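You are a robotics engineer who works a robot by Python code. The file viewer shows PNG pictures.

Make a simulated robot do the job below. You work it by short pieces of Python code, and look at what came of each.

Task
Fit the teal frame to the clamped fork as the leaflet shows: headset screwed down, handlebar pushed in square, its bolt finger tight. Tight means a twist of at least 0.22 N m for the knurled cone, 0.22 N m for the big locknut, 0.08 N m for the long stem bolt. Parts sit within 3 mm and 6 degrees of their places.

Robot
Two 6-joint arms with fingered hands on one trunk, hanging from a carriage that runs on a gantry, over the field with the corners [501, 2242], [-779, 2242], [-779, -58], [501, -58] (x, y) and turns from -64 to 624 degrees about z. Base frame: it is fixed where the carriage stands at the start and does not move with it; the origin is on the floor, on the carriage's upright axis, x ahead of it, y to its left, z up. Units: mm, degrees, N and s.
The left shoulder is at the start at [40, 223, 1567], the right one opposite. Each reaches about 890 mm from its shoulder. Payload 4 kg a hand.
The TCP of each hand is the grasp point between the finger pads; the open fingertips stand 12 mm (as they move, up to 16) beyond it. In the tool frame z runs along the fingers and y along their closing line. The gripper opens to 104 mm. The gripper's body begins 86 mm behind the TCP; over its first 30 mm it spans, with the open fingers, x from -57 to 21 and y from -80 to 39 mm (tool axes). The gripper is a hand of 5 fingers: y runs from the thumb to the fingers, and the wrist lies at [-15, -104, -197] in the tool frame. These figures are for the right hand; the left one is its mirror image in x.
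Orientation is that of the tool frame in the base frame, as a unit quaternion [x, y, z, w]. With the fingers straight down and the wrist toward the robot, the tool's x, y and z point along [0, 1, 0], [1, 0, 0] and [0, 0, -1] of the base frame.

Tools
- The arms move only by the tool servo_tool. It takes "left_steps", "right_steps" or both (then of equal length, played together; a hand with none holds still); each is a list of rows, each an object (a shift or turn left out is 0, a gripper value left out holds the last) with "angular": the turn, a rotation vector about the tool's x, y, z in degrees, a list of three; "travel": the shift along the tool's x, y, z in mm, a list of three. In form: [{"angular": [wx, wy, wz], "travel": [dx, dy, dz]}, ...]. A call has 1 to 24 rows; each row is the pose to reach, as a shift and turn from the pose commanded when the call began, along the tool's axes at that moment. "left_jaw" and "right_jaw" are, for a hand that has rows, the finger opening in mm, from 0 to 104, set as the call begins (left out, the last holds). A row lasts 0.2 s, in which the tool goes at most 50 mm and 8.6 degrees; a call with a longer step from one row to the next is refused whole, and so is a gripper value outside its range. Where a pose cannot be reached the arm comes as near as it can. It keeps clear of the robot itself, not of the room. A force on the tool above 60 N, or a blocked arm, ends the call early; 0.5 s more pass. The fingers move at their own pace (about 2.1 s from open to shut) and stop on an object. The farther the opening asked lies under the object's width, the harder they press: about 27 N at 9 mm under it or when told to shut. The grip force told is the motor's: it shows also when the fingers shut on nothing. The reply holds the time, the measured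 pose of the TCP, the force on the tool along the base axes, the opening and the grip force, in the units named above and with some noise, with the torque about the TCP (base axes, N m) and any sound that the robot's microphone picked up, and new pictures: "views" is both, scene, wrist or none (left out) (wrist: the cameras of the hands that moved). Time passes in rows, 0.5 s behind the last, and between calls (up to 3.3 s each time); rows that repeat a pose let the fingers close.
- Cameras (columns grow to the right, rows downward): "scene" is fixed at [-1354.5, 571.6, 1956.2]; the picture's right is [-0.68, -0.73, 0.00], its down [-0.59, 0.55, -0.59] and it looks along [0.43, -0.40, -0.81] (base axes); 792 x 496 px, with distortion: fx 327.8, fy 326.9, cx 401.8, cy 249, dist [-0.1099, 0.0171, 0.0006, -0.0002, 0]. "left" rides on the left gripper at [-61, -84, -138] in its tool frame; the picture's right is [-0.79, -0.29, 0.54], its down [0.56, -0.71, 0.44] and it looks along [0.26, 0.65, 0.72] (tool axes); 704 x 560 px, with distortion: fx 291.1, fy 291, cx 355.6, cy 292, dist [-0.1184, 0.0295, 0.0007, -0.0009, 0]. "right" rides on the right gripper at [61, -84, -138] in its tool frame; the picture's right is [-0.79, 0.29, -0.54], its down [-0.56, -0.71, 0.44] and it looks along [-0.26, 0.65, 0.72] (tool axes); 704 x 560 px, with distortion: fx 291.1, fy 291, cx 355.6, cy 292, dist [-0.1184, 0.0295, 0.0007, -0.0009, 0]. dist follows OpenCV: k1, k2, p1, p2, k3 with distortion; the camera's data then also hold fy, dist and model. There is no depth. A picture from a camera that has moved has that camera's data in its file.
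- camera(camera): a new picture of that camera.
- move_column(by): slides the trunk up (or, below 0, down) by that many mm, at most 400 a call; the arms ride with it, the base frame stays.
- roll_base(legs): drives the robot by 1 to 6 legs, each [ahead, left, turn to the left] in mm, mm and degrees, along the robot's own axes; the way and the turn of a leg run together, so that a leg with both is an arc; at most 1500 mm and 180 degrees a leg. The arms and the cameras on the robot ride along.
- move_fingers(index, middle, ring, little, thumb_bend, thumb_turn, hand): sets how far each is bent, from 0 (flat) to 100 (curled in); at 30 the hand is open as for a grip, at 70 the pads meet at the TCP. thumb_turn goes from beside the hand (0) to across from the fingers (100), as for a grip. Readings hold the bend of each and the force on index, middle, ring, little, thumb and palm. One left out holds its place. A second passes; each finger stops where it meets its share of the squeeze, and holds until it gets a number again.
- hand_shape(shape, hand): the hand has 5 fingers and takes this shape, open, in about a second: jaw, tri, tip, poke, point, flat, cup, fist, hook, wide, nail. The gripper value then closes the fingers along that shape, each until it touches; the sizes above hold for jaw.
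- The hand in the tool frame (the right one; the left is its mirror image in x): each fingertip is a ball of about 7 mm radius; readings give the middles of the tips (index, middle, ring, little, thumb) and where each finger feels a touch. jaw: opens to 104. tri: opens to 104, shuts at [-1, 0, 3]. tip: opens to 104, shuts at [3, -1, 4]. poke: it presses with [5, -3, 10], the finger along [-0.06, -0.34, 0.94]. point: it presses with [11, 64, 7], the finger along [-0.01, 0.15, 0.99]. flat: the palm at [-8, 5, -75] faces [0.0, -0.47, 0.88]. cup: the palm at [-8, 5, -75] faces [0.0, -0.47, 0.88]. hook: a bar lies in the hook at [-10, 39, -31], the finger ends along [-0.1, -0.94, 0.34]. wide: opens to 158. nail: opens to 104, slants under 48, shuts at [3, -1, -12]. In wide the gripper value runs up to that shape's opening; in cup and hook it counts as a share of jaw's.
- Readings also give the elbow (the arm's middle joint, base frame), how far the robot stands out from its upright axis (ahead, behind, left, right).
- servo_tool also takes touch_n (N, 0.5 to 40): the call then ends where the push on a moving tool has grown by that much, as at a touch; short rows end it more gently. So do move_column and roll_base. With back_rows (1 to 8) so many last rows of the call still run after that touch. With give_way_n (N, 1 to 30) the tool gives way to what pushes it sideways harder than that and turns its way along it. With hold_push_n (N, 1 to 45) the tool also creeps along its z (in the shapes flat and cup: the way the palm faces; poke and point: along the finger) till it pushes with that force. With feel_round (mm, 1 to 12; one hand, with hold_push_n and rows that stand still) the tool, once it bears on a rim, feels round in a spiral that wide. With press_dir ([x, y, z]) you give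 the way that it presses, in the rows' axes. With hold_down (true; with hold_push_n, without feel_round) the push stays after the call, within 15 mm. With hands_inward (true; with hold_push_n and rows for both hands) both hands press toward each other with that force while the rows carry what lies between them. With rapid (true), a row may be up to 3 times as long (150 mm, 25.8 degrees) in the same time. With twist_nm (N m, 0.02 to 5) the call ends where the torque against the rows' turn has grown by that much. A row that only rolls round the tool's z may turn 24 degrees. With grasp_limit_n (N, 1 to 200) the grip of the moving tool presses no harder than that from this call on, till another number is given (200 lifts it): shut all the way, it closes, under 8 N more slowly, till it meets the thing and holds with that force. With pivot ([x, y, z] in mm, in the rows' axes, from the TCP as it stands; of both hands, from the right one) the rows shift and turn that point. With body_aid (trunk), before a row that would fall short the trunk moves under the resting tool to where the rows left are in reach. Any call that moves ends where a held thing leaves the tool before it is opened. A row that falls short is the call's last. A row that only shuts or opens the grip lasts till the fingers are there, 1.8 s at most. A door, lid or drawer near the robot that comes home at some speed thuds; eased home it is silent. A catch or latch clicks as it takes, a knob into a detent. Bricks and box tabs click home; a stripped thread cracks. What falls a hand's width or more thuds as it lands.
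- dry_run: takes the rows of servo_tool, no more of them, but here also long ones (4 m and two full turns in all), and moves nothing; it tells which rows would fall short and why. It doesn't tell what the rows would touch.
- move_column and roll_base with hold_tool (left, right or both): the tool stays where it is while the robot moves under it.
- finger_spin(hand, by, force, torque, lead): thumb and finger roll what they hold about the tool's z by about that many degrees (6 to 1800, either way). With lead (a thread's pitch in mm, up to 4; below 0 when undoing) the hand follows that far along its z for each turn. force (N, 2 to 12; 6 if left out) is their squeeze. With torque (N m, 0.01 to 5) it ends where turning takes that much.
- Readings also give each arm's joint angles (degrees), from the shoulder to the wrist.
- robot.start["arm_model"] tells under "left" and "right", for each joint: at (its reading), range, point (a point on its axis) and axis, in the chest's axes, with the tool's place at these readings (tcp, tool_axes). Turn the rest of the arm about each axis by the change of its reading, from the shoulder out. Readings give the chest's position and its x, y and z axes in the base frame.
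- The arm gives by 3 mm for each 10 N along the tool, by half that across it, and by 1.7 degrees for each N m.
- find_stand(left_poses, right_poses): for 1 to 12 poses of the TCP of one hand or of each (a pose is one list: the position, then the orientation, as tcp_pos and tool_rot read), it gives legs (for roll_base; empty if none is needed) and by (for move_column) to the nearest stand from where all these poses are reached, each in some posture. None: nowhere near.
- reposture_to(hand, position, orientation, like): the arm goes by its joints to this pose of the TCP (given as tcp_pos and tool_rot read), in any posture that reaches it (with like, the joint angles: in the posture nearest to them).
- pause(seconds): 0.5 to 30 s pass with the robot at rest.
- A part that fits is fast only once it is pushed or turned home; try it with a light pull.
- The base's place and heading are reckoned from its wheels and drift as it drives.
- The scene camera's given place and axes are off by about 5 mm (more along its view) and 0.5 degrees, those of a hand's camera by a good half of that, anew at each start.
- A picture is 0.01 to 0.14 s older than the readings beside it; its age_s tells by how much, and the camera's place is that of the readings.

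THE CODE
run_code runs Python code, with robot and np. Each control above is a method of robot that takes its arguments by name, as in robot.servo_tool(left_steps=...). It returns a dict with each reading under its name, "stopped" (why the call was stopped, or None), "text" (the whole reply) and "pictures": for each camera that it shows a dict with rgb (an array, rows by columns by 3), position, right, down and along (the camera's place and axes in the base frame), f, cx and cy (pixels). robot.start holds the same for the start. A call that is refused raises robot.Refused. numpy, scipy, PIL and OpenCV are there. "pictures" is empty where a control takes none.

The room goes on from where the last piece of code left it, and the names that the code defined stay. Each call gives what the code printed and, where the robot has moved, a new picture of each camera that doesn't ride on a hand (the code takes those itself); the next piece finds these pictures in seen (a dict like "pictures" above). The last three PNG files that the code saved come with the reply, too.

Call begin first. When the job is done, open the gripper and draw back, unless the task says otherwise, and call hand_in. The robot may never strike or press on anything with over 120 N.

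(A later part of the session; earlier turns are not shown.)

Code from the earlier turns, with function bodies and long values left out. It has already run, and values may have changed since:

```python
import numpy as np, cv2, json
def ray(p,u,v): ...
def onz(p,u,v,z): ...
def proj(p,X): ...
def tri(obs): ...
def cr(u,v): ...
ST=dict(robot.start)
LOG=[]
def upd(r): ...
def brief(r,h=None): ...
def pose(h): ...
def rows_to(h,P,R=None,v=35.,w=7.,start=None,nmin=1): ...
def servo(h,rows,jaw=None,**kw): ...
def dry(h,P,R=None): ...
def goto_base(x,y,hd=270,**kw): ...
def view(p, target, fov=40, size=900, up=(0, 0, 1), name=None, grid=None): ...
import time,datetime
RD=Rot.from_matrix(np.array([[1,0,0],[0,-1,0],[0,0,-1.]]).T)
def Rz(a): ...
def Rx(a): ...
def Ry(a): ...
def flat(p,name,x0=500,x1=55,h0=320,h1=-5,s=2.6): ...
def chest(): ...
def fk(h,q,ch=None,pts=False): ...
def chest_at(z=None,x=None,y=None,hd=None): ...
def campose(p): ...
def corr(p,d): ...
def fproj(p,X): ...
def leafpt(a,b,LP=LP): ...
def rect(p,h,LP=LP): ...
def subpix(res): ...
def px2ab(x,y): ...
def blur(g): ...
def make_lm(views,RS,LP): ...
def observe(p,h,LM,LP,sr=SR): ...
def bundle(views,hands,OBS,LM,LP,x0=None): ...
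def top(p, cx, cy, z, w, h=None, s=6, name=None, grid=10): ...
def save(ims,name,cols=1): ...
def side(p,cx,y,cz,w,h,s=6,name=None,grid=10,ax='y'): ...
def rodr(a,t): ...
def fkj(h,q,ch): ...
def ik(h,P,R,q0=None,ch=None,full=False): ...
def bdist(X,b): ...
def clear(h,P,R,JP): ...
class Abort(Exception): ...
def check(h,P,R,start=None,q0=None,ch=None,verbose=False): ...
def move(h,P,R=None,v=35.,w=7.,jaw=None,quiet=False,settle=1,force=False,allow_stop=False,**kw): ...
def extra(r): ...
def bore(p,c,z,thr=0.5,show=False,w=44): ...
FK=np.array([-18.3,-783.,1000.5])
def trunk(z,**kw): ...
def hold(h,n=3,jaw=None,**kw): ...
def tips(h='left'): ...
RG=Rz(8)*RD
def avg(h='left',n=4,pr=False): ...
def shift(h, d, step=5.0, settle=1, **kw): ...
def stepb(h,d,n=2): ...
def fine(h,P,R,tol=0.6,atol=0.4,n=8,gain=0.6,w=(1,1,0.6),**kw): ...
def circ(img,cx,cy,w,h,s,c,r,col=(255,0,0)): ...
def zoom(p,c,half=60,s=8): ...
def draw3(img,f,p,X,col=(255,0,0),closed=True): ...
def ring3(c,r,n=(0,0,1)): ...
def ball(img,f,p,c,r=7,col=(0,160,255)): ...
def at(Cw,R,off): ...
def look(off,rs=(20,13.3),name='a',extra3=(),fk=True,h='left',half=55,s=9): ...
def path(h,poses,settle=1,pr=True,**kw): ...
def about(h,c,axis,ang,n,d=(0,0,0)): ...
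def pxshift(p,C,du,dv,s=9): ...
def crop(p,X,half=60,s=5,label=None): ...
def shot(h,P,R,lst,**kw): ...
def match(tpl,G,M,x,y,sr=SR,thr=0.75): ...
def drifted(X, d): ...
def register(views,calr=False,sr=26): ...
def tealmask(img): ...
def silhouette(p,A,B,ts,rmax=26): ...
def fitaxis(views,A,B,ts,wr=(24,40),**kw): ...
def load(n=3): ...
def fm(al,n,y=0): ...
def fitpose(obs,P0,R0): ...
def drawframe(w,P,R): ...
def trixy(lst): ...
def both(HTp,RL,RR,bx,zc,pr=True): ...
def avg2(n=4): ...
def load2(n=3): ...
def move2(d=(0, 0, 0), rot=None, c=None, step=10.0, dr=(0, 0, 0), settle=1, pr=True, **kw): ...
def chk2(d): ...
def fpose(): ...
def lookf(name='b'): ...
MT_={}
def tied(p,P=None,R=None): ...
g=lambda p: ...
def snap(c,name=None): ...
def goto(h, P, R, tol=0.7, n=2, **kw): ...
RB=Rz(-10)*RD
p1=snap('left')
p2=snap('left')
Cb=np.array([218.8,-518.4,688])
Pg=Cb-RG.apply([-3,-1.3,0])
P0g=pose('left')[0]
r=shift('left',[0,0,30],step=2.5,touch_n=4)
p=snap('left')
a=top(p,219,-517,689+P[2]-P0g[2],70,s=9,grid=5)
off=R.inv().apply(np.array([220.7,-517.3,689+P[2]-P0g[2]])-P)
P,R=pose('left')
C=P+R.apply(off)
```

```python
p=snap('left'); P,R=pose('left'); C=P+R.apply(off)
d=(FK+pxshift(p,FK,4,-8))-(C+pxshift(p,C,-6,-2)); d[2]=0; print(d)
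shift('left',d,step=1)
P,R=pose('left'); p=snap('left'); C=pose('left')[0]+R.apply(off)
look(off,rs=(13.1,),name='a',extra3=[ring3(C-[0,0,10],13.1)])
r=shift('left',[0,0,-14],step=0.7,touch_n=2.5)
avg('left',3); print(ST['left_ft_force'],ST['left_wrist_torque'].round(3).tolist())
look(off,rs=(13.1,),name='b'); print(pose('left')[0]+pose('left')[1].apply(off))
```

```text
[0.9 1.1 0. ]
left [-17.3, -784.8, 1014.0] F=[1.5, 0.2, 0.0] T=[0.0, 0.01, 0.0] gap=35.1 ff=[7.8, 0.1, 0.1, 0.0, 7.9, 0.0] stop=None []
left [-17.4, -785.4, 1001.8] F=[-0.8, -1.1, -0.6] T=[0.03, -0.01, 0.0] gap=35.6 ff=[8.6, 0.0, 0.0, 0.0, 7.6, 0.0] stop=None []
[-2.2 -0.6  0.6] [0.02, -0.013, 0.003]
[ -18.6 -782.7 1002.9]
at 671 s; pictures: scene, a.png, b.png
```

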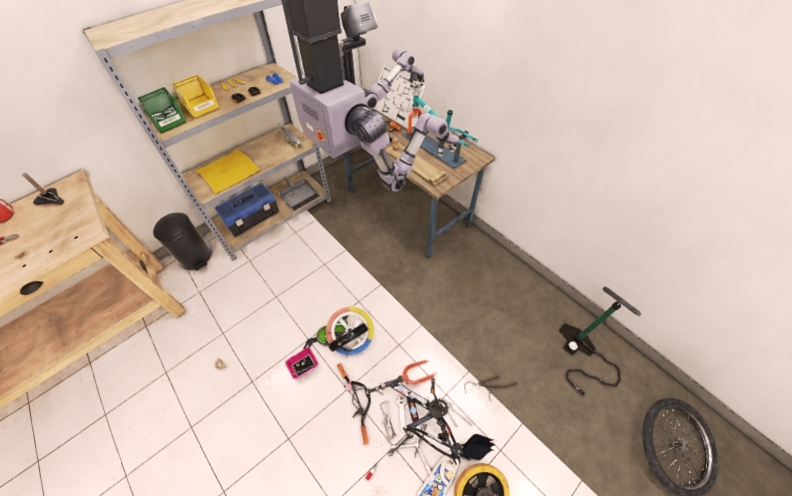

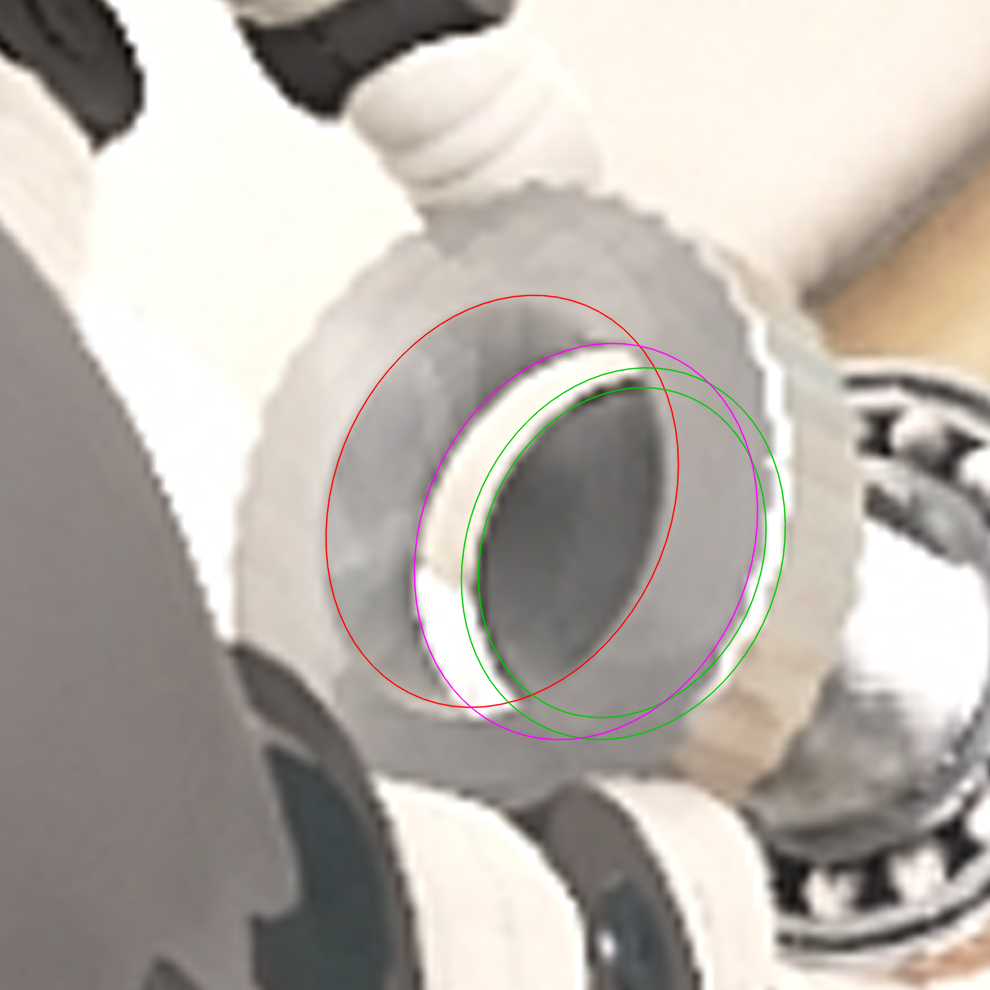

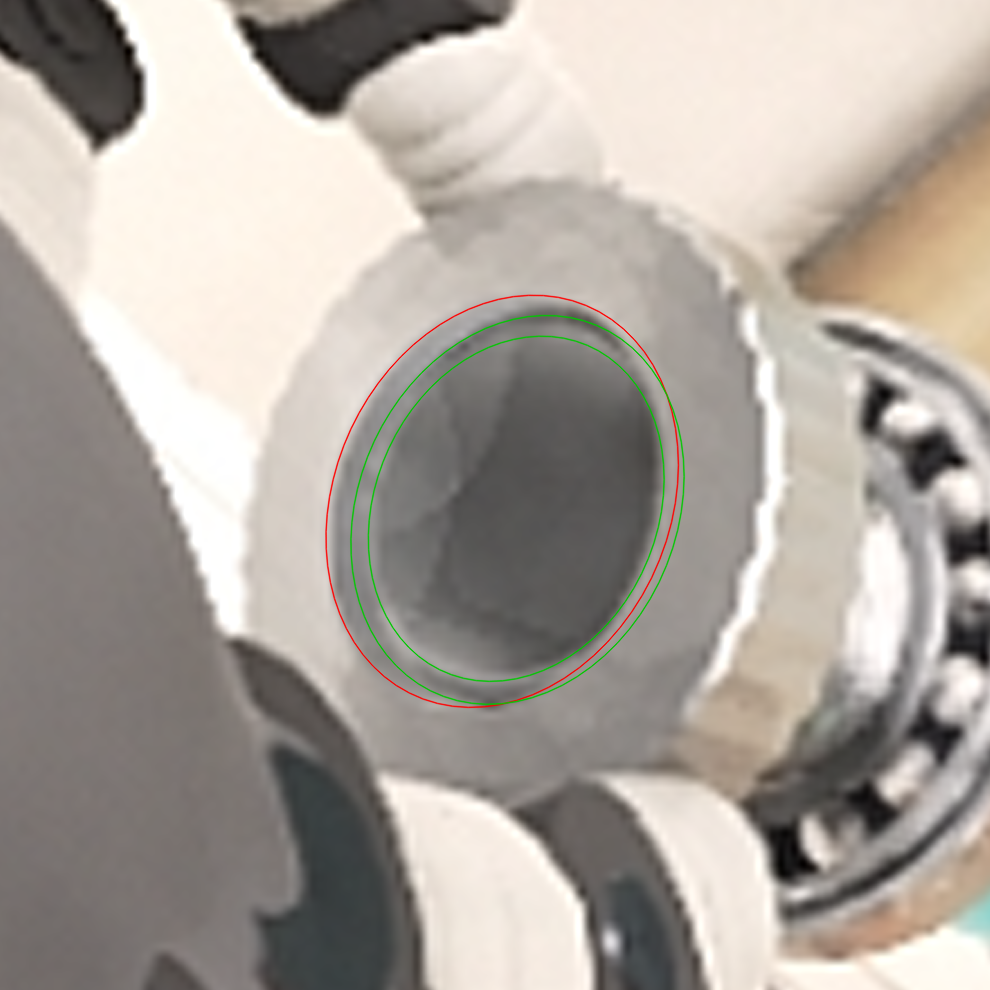

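```python
shift('left',[-0.6,-0.2,0],step=1)
r=shift('left',[0,0,-18],step=0.8,touch_n=3)
avg('left',3); print(ST['left_ft_force'],ST['left_wrist_torque'].round(3).tolist())
look(off,rs=(13.1,21),name='b'); print(pose('left')[0]+pose('left')[1].apply(off),tips()[[0,4]])
```

```text
left [-19.0, -785.7, 1002.8] F=[-0.3, 1.5, 0.0] T=[-0.01, 0.04, 0.0] gap=35.1 ff=[7.8, 0.0, 0.0, 0.0, 8.1, 0.1] stop=None []
left [-19.8, -784.7, 983.5] F=[-1.2, 2.4, -0.4] T=[0.01, 0.01, -0.01] gap=36.2 ff=[8.1, 0.0, 0.0, 0.0, 8.5, 0.0] stop=None []
[-2.   1.2 -0.1] [-0.017, 0.03, -0.007]
[ -19.8 -783.1  985.2] [[ -30.  -805.5  980.4]
 [ -13.7 -756.8  981.3]]
at 678 s; pictures: scene, b.png
```

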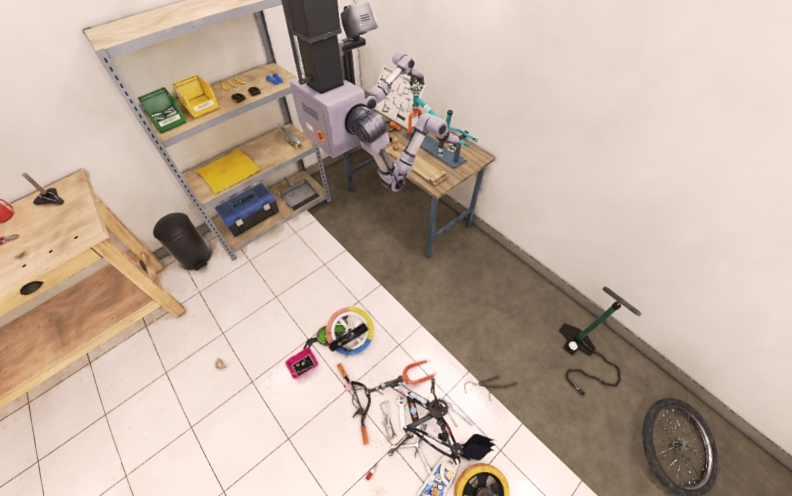

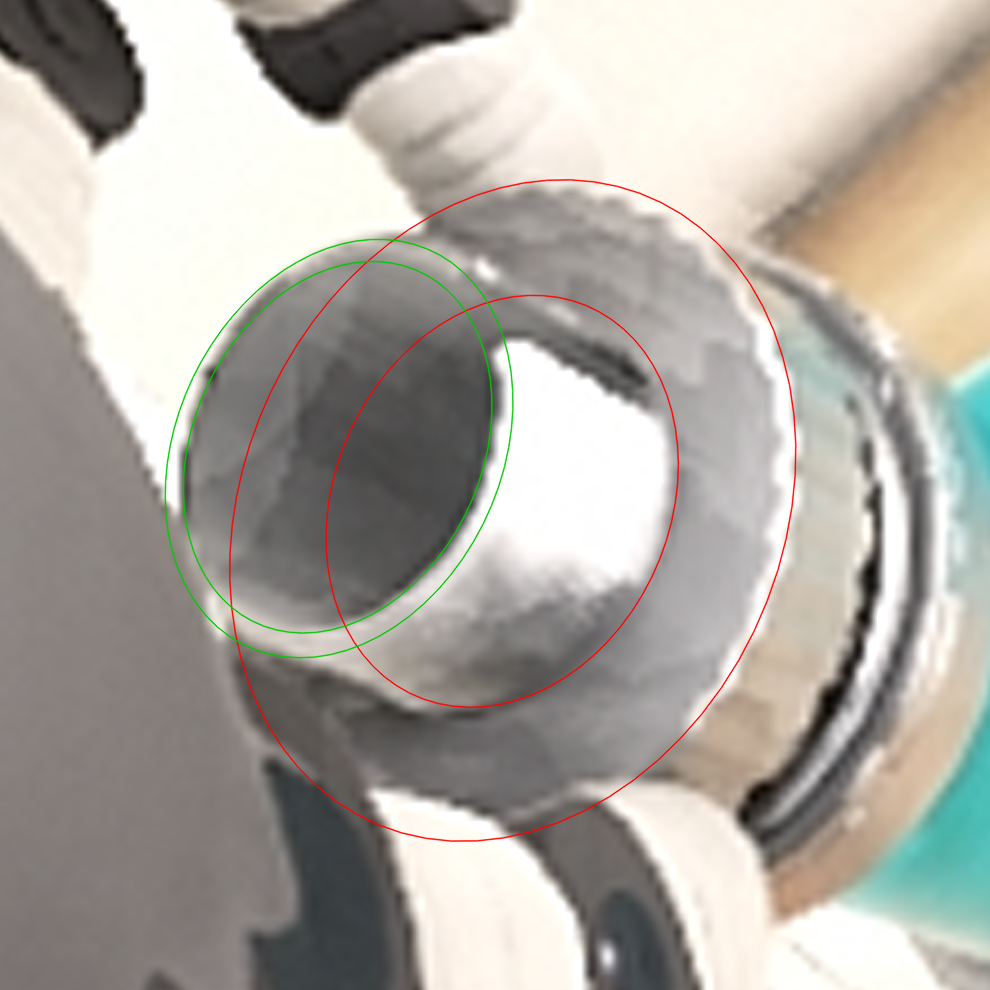

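```python
shift('left',[-0.4,0.4,0],step=1)
r=shift('left',[0,0,-10],step=0.5,touch_n=3)
avg('left',3); print(ST['left_ft_force'],ST['left_wrist_torque'].round(3).tolist(),ST['left_finger forces'])
look(off,rs=(13.1,21),name='b'); print(pose('left')[0]+pose('left')[1].apply(off),tips()[[0,4]])
```

```text
left [-19.7, -784.7, 983.5] F=[-2.6, 1.3, 0.0] T=[-0.05, 0.05, 0.02] gap=36.1 ff=[8.2, 0.1, 0.1, 0.0, 8.4, 0.0] stop=None []
left [-19.7, -784.8, 983.3] F=[-1.0, 0.6, 0.4] T=[-0.02, 0.02, -0.04] gap=36.3 ff=[8.5, 0.1, 0.1, 0.1, 8.2, 0.0] stop=stopped in row 5 (left hand): the force on the tool changed by as much as was asked; the commanded pose now lies on the row's line, as far along as the tool got []
[-0.3  0.5  0.9] [-0.013, 0.0, -0.023] [8.4, 0.0, 0.0, 0.0, 8.0, 0.0]
[ -19.8 -783.2  984.9] [[ -30.  -805.6  980.2]
 [ -14.6 -756.7  981.4]]
at 682 s; pictures: scene, b.png
```

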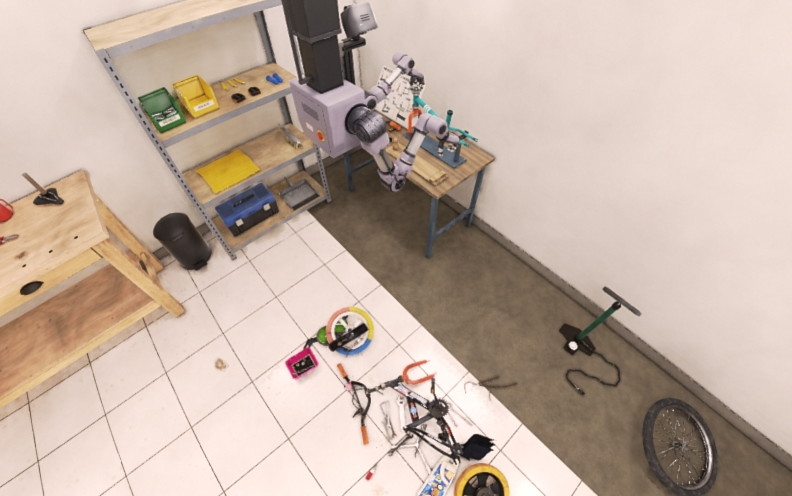

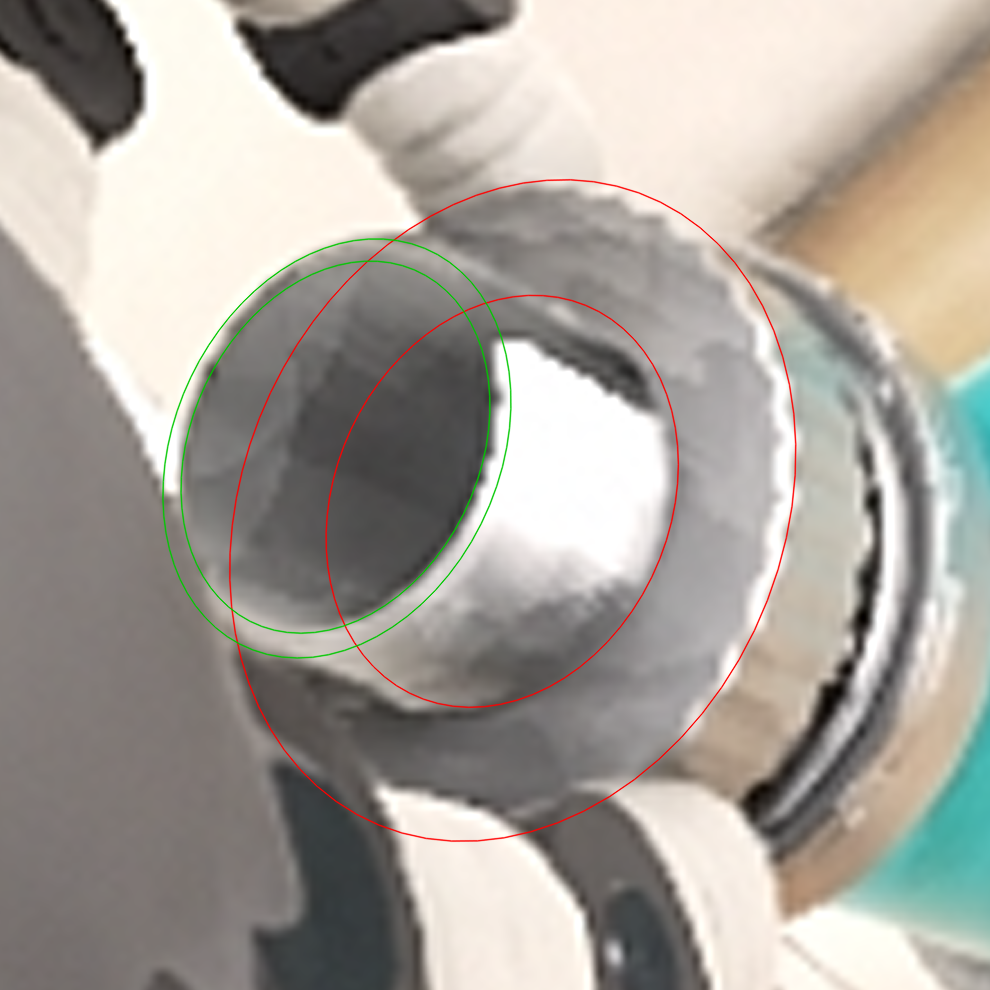

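```python
r=shift('left',[0,0,-4],step=0.4,touch_n=4)
avg('left',3); print(ST['left_ft_force'],ST['left_wrist_torque'].round(3).tolist(),ST['left_finger forces'])
p,_=look(off,rs=(13.1,21),name='b'); print(pose('left')[0]+pose('left')[1].apply(off),tips()[[0,4]])
# right camera as a side observer
for P_,R_ in (([-330,-640,960],Ry(-60)*Rz(40)*RD),([-300,-620,940],Ry(-45)*Rz(40)*RD),([-290,-640,930],Ry(-50)*Rz(20)*RD)):
    check('right',P_,R_,verbose=True); c=np.array(P_)+R_.apply(MT_['right'][0]); M=(R_*MT_['right'][1]).as_matrix(); v=M.T@(np.array([-18,-783,980])-c); print(c,v,355+291*v[0]/v[2],292+291*v[1]/v[2])
```

```text
left [-19.6, -784.6, 983.2] F=[-1.8, 0.0, 0.7] T=[-0.01, 0.03, -0.05] gap=36.3 ff=[9.6, 0.0, 0.0, 0.0, 7.7, 0.0] stop=stopped in row 9 (left hand): the force on the tool changed by as much as was asked; the commanded pose now lies on the row's line, as far along as the tool got []
[-2.2 -1.1  1.1] [-0.003, 0.01, -0.017] [9.5, 0.1, 0.0, 0.1, 8.1, 0.0]
[ -19.8 -782.9  984.8] [[ -30.  -805.3  980.1]
 [ -14.3 -756.6  980.9]]
check right [-330. -640.  960.] err 0.0 q [ 22.  10.   0.  95.  83. -67. -16.] minq2 5 clear 119 rest
[-455.5 -533.9 1021.7] [-113.2  -32.3  491.3] 287.9703419768626 272.8433467987483
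check right [-300. -620.  940.] err 0.0 q [ 20.   1.   0. 104.  60. -77. -13.] minq2 1 clear 143 rest
[-405.3 -513.9 1032.1] [ -73.1 -122.8  452.5] 307.9954078169212 213.044484628073
check right [-290. -640.  930.] err 0.0 q [ 20.  -5.   0. 102.  46. -74.   5.] minq2 -5 clear 135 rest
[-379.2 -537.1 1040.8] [-158.6 -120.8  393.5] 237.69036006330606 202.65305873966776
at 685 s; pictures: scene, b.png
```

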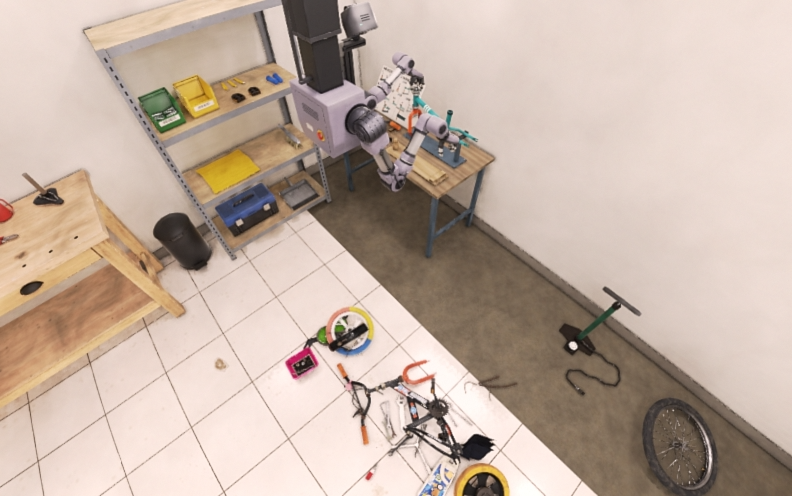

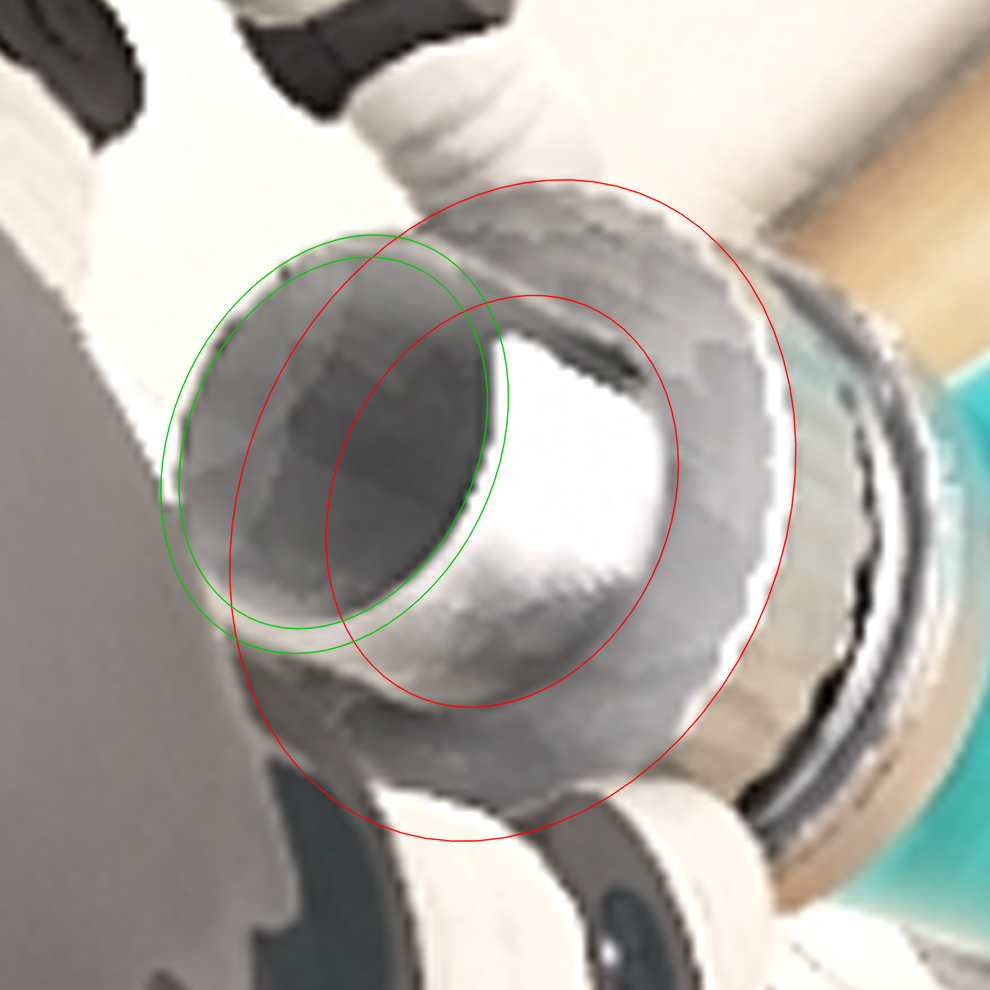

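```python
def spin(by,**kw):
    r=upd(robot.finger_spin(hand='left',by=by,**kw))
    print(r['clock'],r['left_tcp_pos'],r['left_tool_rot'],'F',r['left_ft_force'],'T',r['left_wrist_torque'],'gap',r['left_finger_gap'],r['stopped'],extra(r)); return r
ims=[look(off,rs=(13.1,21),name=None,half=50,s=7)[1]]
r=spin(180,force=6,torque=0.12,lead=1.0); print(r['left_fingertips'])
ims.append(look(off,rs=(13.1,21),name=None,half=50,s=7)[1]); save(ims,'a',2)
```

```text
713.9 [-20.1, -783.3, 983.1] [0.996, -0.087, 0.004, -0.001] F [-0.1, -0.1, 0.3] T [0.0, 0.02, 0.01] gap 45.6 None ['fingers rolled: 180.0', 'strokes: 4']
[[-8.3, 28.7, 4.3], [9.9, -3.8, -47.2], [26.4, -7.2, -55.1], [42.1, -10.0, -62.2], [-0.1, -32.4, 3.2]]
at 714 s; pictures: scene, a.png
```

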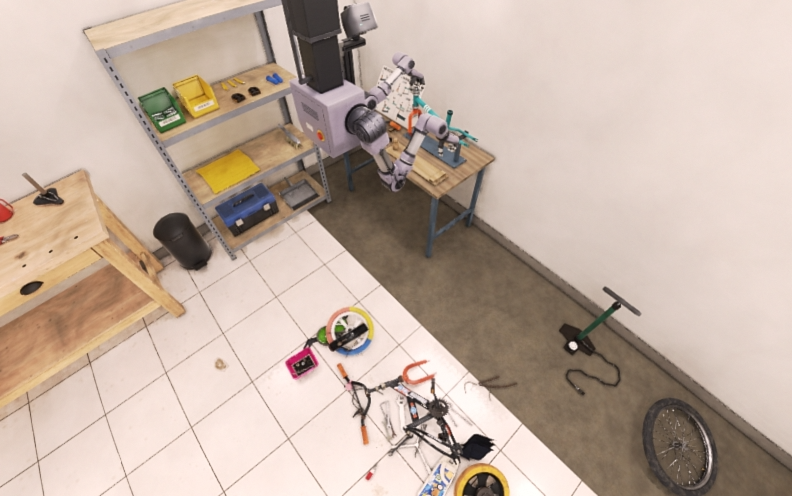

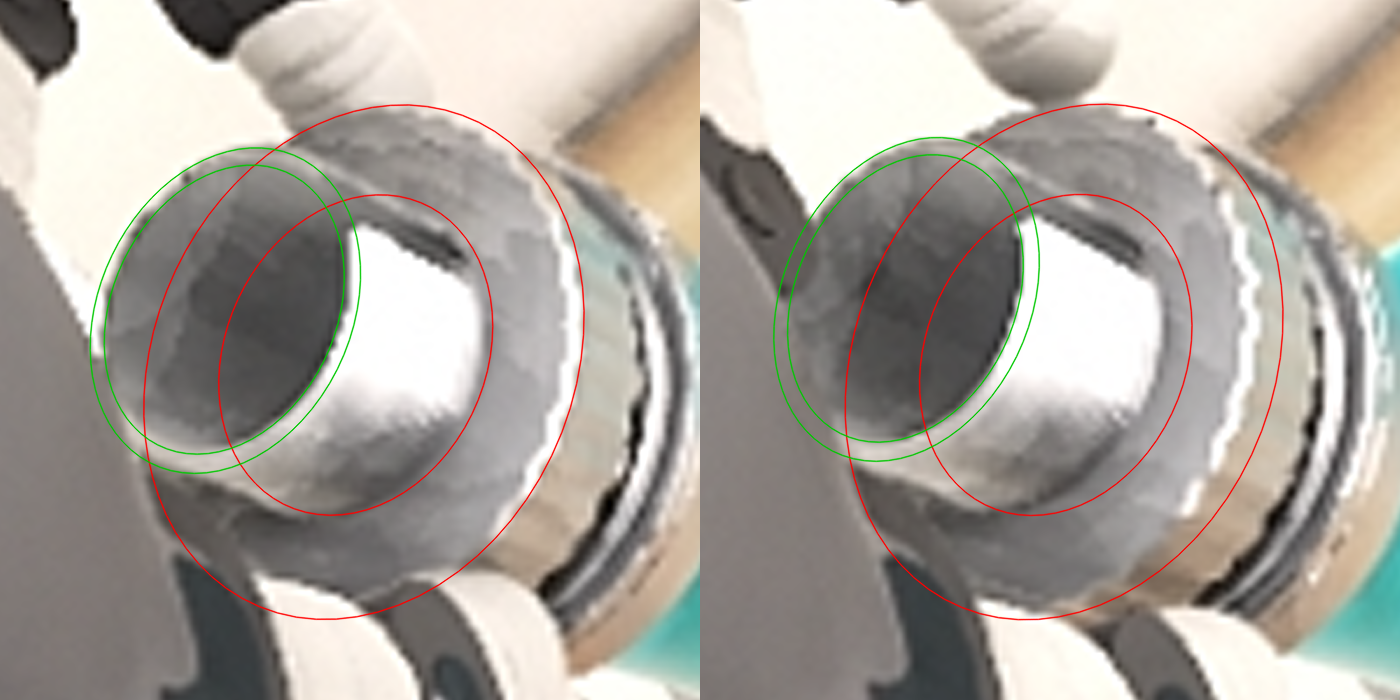

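```python
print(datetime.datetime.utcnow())
ims=[look(off,rs=(),name=None,half=50,s=7)[1]]
r=spin(720,force=6,torque=0.12,lead=1.0)
ims.append(look(off,rs=(),name=None,half=50,s=7)[1]); save(ims,'a',2)
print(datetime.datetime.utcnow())
```

```text
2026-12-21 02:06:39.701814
780.9 [-19.3, -782.1, 980.6] [0.938, -0.345, 0.013, -0.004] F [0.3, 0.5, 0.1] T [0.0, 0.01, -0.03] gap 46.7 None ['fingers rolled: 510.0', 'strokes: 9']
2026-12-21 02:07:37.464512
at 781 s; pictures: scene, a.png
```

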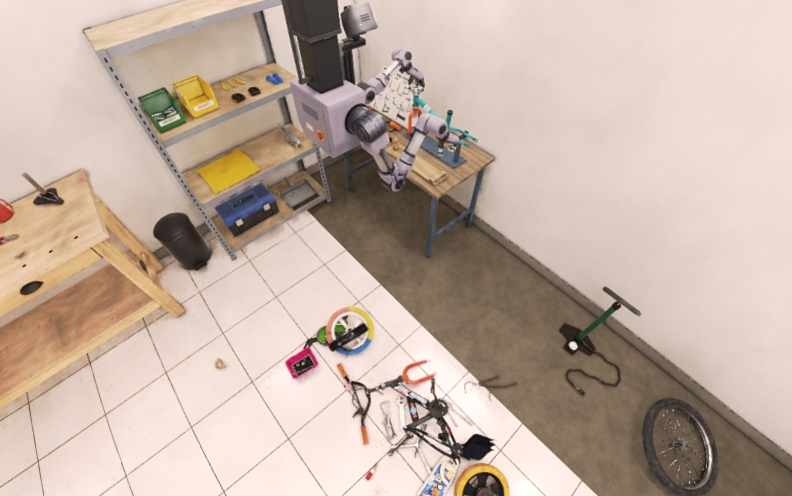

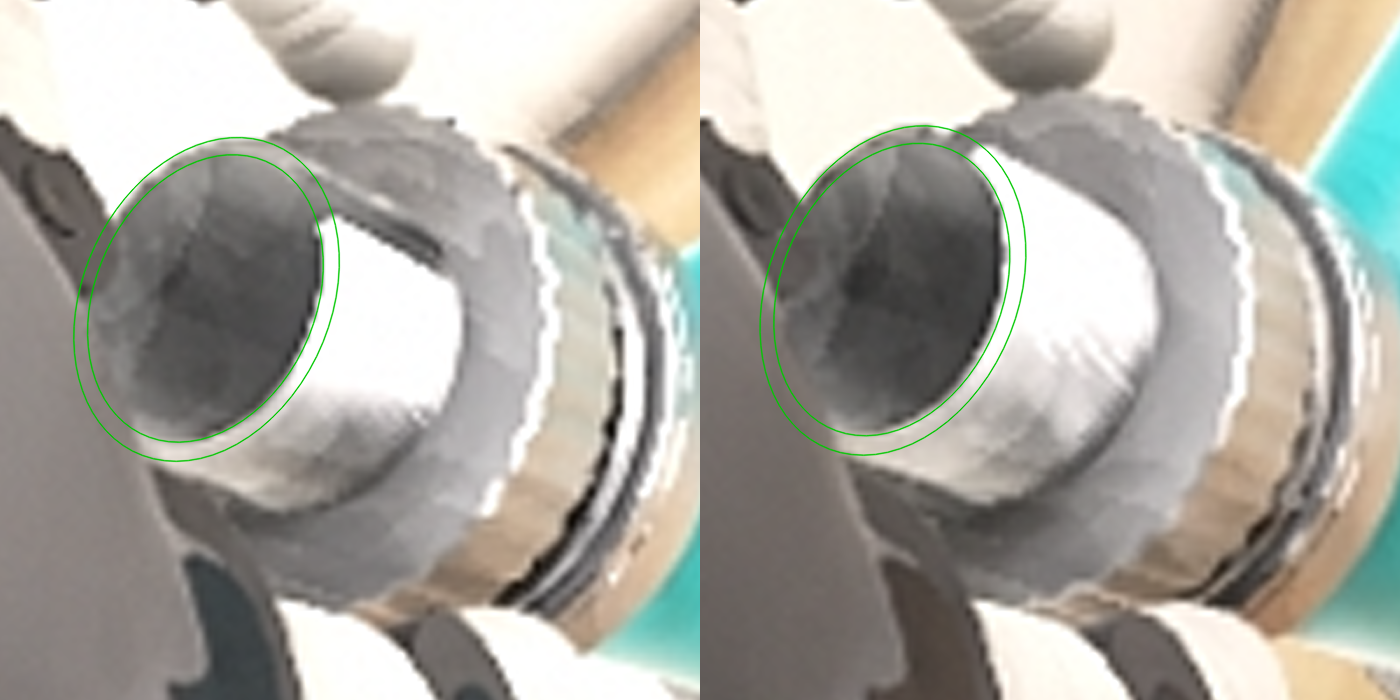

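```python
print(LOG[-1][-420:])
def recentre(z,yaw=-15,o=(-1.0,-1.5,0)):
    R=Rz(yaw)*RD; P=np.array([FK[0],FK[1],z])-R.apply(o)
    P0,R0=pose('left'); ang=np.degrees((R*R0.inv()).as_rotvec()[2])
    if abs(ang)>3: path('left',about('left',FK,[0,0,1],ang,int(abs(ang)/5)+1),pr=False)
    goto('left',P,R,n=2)
hold('left',2,jaw=52)
recentre(980.5)
r=spin(720,force=6,torque=0.12,lead=1.06)
ims=[look(off,rs=(),name=None,half=50,s=7)[1]]; save(ims,'a')
```

```text
8.7, -62.0], [0.5, -34.9, 3.4]]
right_joint angles: [13.0, 0.5, 0.0, 130.0, 0.0, -106.0, 0.4]
right_elbow: [-462.8, -205.6, 902.5]
trunk travel left (down, up): [-403.0, 397.0]
robot x, y, heading: [-237.1, -55.9, -89.8]
stands out: [783.0, 94.0, 336.0, 336.0]
chest position: [-237.6, -57.7, 1230.8]
chest axes: [[0.0022, -1.0, 0.0], [1.0, 0.0022, 0.0], [0.0, 0.0, 1.0]]
stops so far: 1
fingers rolled: 510.0
strokes: 9
goto [ -18.5 -785.7  979.4] err [0.8 1.  1.1] 0.17
845.1 [-19.2, -782.3, 978.0] [0.952, -0.307, 0.007, 0.0] F [-0.9, 0.1, 0.5] T [-0.02, 0.0, 0.01] gap 48.4 None ['fingers rolled: 440.0', 'strokes: 7']
at 845 s; pictures: scene, a.png
```

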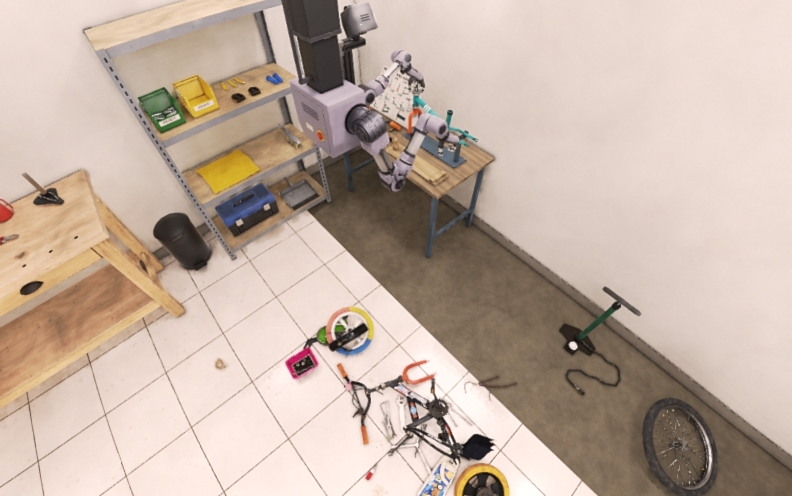

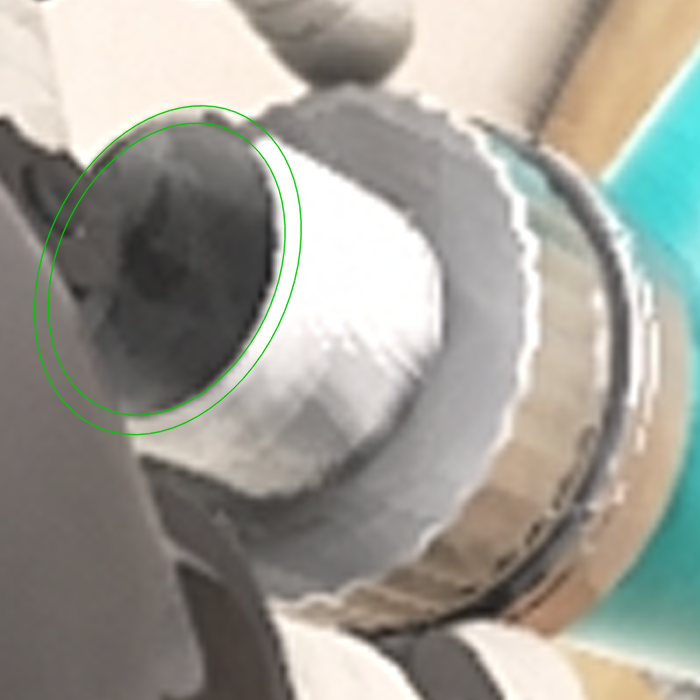

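```python
def sideview(name='a',z=975,h=70,P=(70,-640,905)):
    hold('left',2,jaw=58)
    move('left',[pose('left')[0][0],pose('left')[0][1],1045],v=12,quiet=True,touch_n=4)
    move('left',[70,-660,1030],RD,quiet=True)
    move('left',P,RD,quiet=True,settle=2); p2=snap('left')
    img=side(p2,-18,-783,z,70,h,s=12,grid=5)
    if name: save([img],name)
    return p2,img
def back(z,yaw=-15,o=(-1.0,-1.5,0),jaw=58):
    R=Rz(yaw)*RD; P=np.array([FK[0],FK[1],z])-R.apply(o)
    move('left',[70,-660,1040],RD,quiet=True,jaw=jaw)
    move('left',[P[0],P[1],1045],R,quiet=True)
    move('left',P+[0,0,3],R,v=6,quiet=True,touch_n=4)
    goto('left',P,R,n=2)
sideview();
```

```text
at 853 s; pictures: scene, a.png
```

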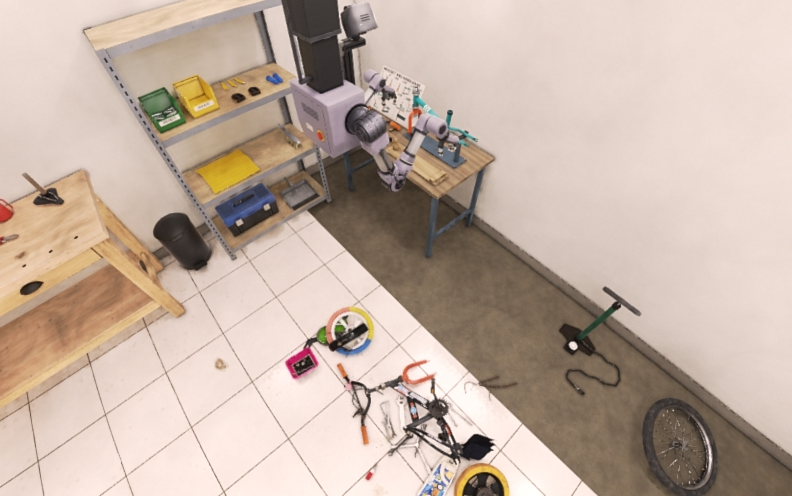

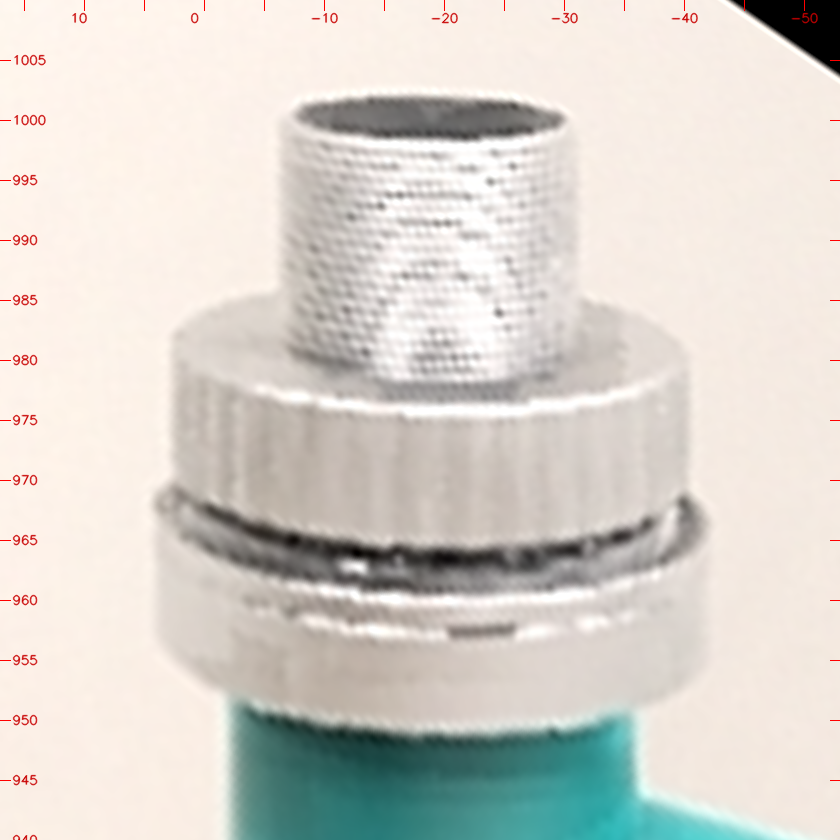

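```python
back(979.5)
r=spin(720,force=6,torque=0.12,lead=0.5)
if not any('torque' in l or 'slip' in l or 'tight' in l for l in extra(r)) and not r['stopped']:
    hold('left',2,jaw=52); recentre(979)
    r=spin(720,force=6,torque=0.12,lead=0.5)
look(off,rs=(),name='a',half=50,s=7);
```

```text
goto [ -18.4 -784.4  979.7] err [ 0.6 -0.3 -0.2] 0.38
922.5 [-22.6, -770.1, 982.0] [0.951, -0.308, 0.0, 0.002] F [0.2, 0.2, -0.3] T [0.0, -0.04, -0.01] gap 69.7 None ['fingers rolled: 380.0', 'strokes: 6']
goto [ -17.5 -784.9  979.2] err [-0.3  0.2 -0.2] 0.31
947.2 [-19.2, -785.3, 978.5] [0.987, 0.161, 0.003, -0.004] F [0.4, 0.2, 0.3] T [0.03, 0.0, 0.0] gap 50.5 the twist at the wrist rose to the torque asked for ['fingers rolled: 18.0', 'strokes: 2', 'stopped: the twist at the wrist rose to the torque asked for']
at 947 s; pictures: scene, a.png
```

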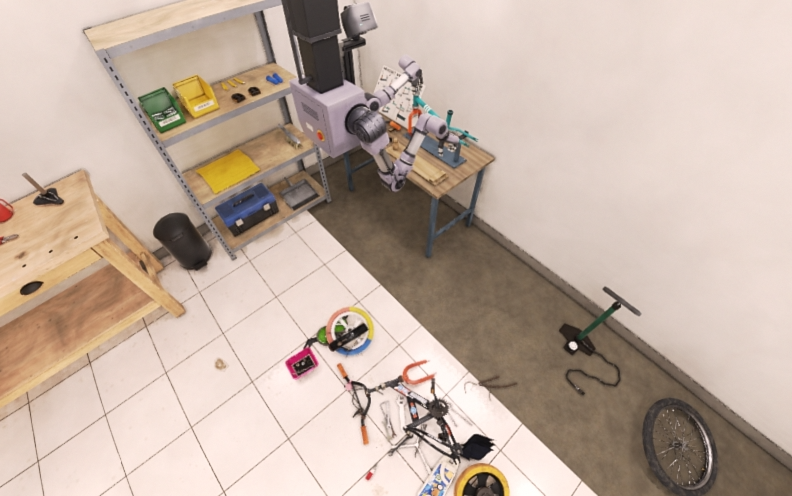

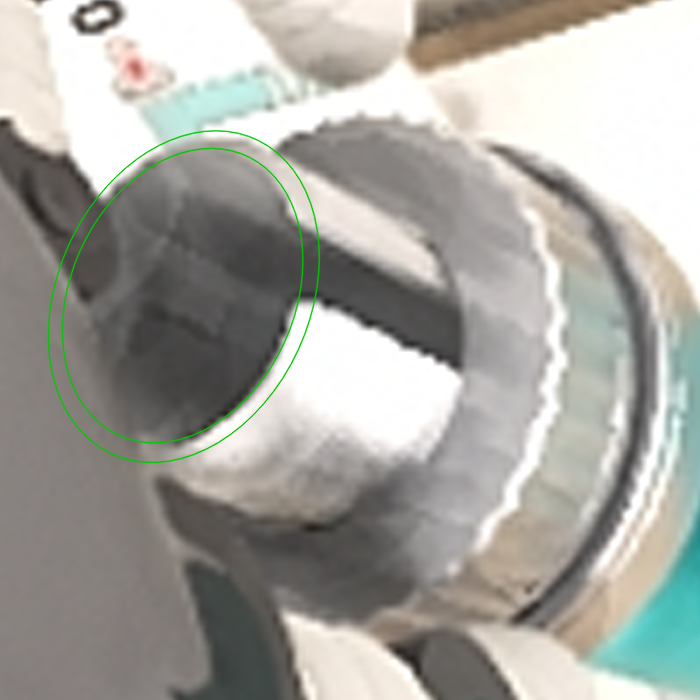

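```python
sideview();
```

```text
Traceback (most recent call last):
  File "code110", line 2, in <module>
    sideview();
    ~~~~~~~~^^
  File "code108", line 4, in sideview
    move('left',[pose('left')[0][0],pose('left')[0][1],1045],v=12,quiet=True,touch_n=4)
    ~~~~^^^^^^^^^^^^^^^^^^^^^^^^^^^^^^^^^^^^^^^^^^^^^^^^^^^^^^^^^^^^^^^^^^^^^^^^^^^^^^^
  File "code24", line 46, in move
    if not force and (em>2 or q2<-7 or worst[0]<15): raise Abort(f'{h} {P}: ik err {em:.1f} minq2 {q2:.1f} clear {worst} q {q}')
                                                     ^^^^^^^^^^^^^^^^^^^^^^^^^^^^^^^^^^^^^^^^^^^^^^^^^^^^^^^^^^^^^^^^^^^^^^^^^^^
Abort: left [np.float64(-19.2), np.float64(-785.2), 1045]: ik err 0.0 minq2 -9.6 clear (np.float64(114.96281997895346), 'fork') q [ 61.   -9.6   0.   60.6 -19.8 -87.8  19.9]
at 948 s; pictures: scene
```

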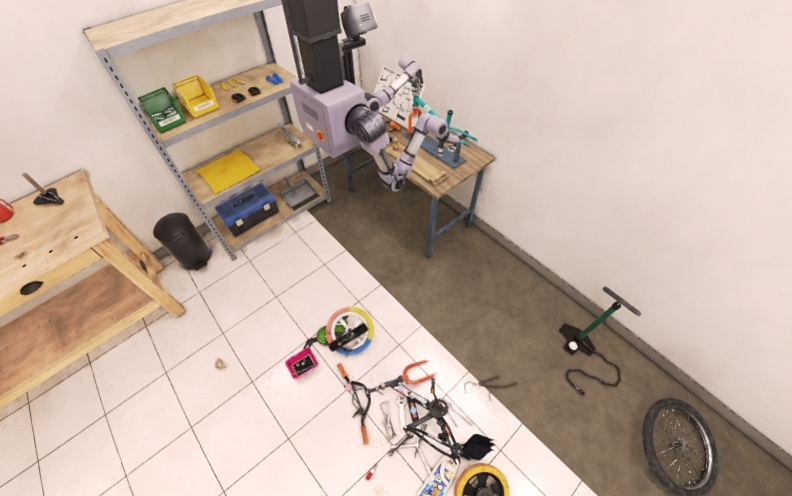

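```python
path('left',about('left',FK,[0,0,1],-25,6),touch_n=4)
sideview();
```

```text
left [-20.9, -785.3, 978.9] F=[-0.4, -0.5, 0.3] T=[0.02, 0.01, 0.0] gap=58.1 ff=[0.0, 0.0, 0.0, 0.0, 0.0, 0.0] stop=None []
at 956 s; pictures: scene, a.png
```

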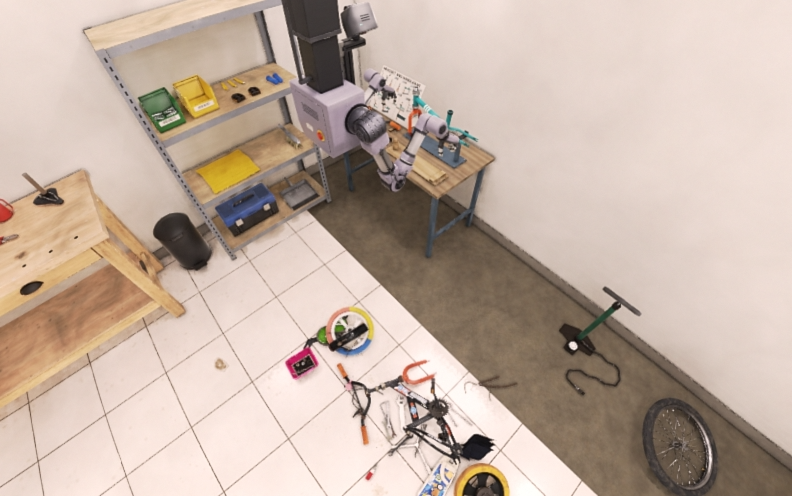

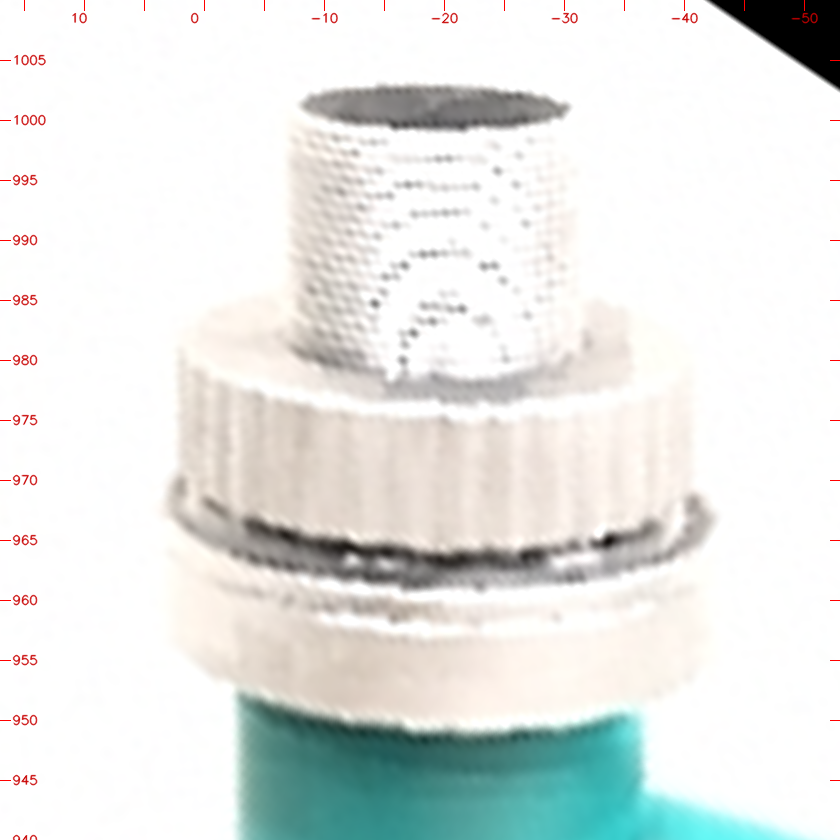

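```python
r=upd(robot.hand_shape(shape='tri',hand='left'))
OT=(0.7,-0.3,0)
back(980,yaw=0,o=OT,jaw=58)
def ft(n=3,h='left'):
    avg(h,n); return np.r_[ST[h+'_ft_force'],ST[h+'_wrist_torque']]
B0=ft(4)
r=hold('left',7,jaw=15,grasp_limit_n=25); print(r['left_finger forces'],r['left_finger_gap'],(ft(2)-B0).round(2).tolist())
def turn(ang,lim,step=2.5,c=None,dz=0):
    n=int(np.ceil(abs(ang)/step)); y0=yawof()
    r=path('left',about('left',FK if c is None else c,[0,0,1],ang,n,(0,0,dz)),twist_nm=lim,pr=False,settle=0)
    d=ft(2)-B0
    print('turned %.1f'%(yawof()-y0),'F',d[:3],'T',d[3:].round(3).tolist(),'reply Tz',r['left_wrist_torque'][2],ST['left_finger forces'],r['stopped'],[l for l in extra(r) if l!=r['stopped']]); return r,d
def yawof(): return np.degrees((pose('left')[1]*RD.inv()).as_rotvec()[2])
ims=[look(off,rs=(),name=None,half=50,s=7)[1]]
for i in range(4):
    r,d=turn(-10,0.2,step=1.5)
    if r['stopped'] or d[5]>0.2: break
ims.append(look(off,rs=(),name=None,half=50,s=7)[1]); save(ims,'a',2)
```

```text
goto [ -19.4 -782.4  979.8] err [ 0.4 -0.9  0.2] 0.32
[13.4, 11.5, 0.0, 0.0, 25.2, 0.0] 29.9 [2.35, 1.12, 0.98, 0.01, -0.02, 0.04]
turned -9.5 F [2.4 0.8 1.8] T [-0.028, 0.003, 0.155] reply Tz 0.2 [13.2, 13.9, 0.0, 0.0, 26.3, 0.0] None []
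turned -10.4 F [ 1.3 -0.4  0.2] T [-0.023, 0.012, 0.195] reply Tz 0.23 [13.1, 13.7, 0.0, 0.0, 24.5, 0.0] None []
turned -9.7 F [-0.2  0.7  0.2] T [-0.023, 0.003, 0.23] reply Tz 0.26 [13.5, 13.1, 0.1, 0.0, 24.8, 0.0] None []
at 979 s; pictures: scene, a.png
```

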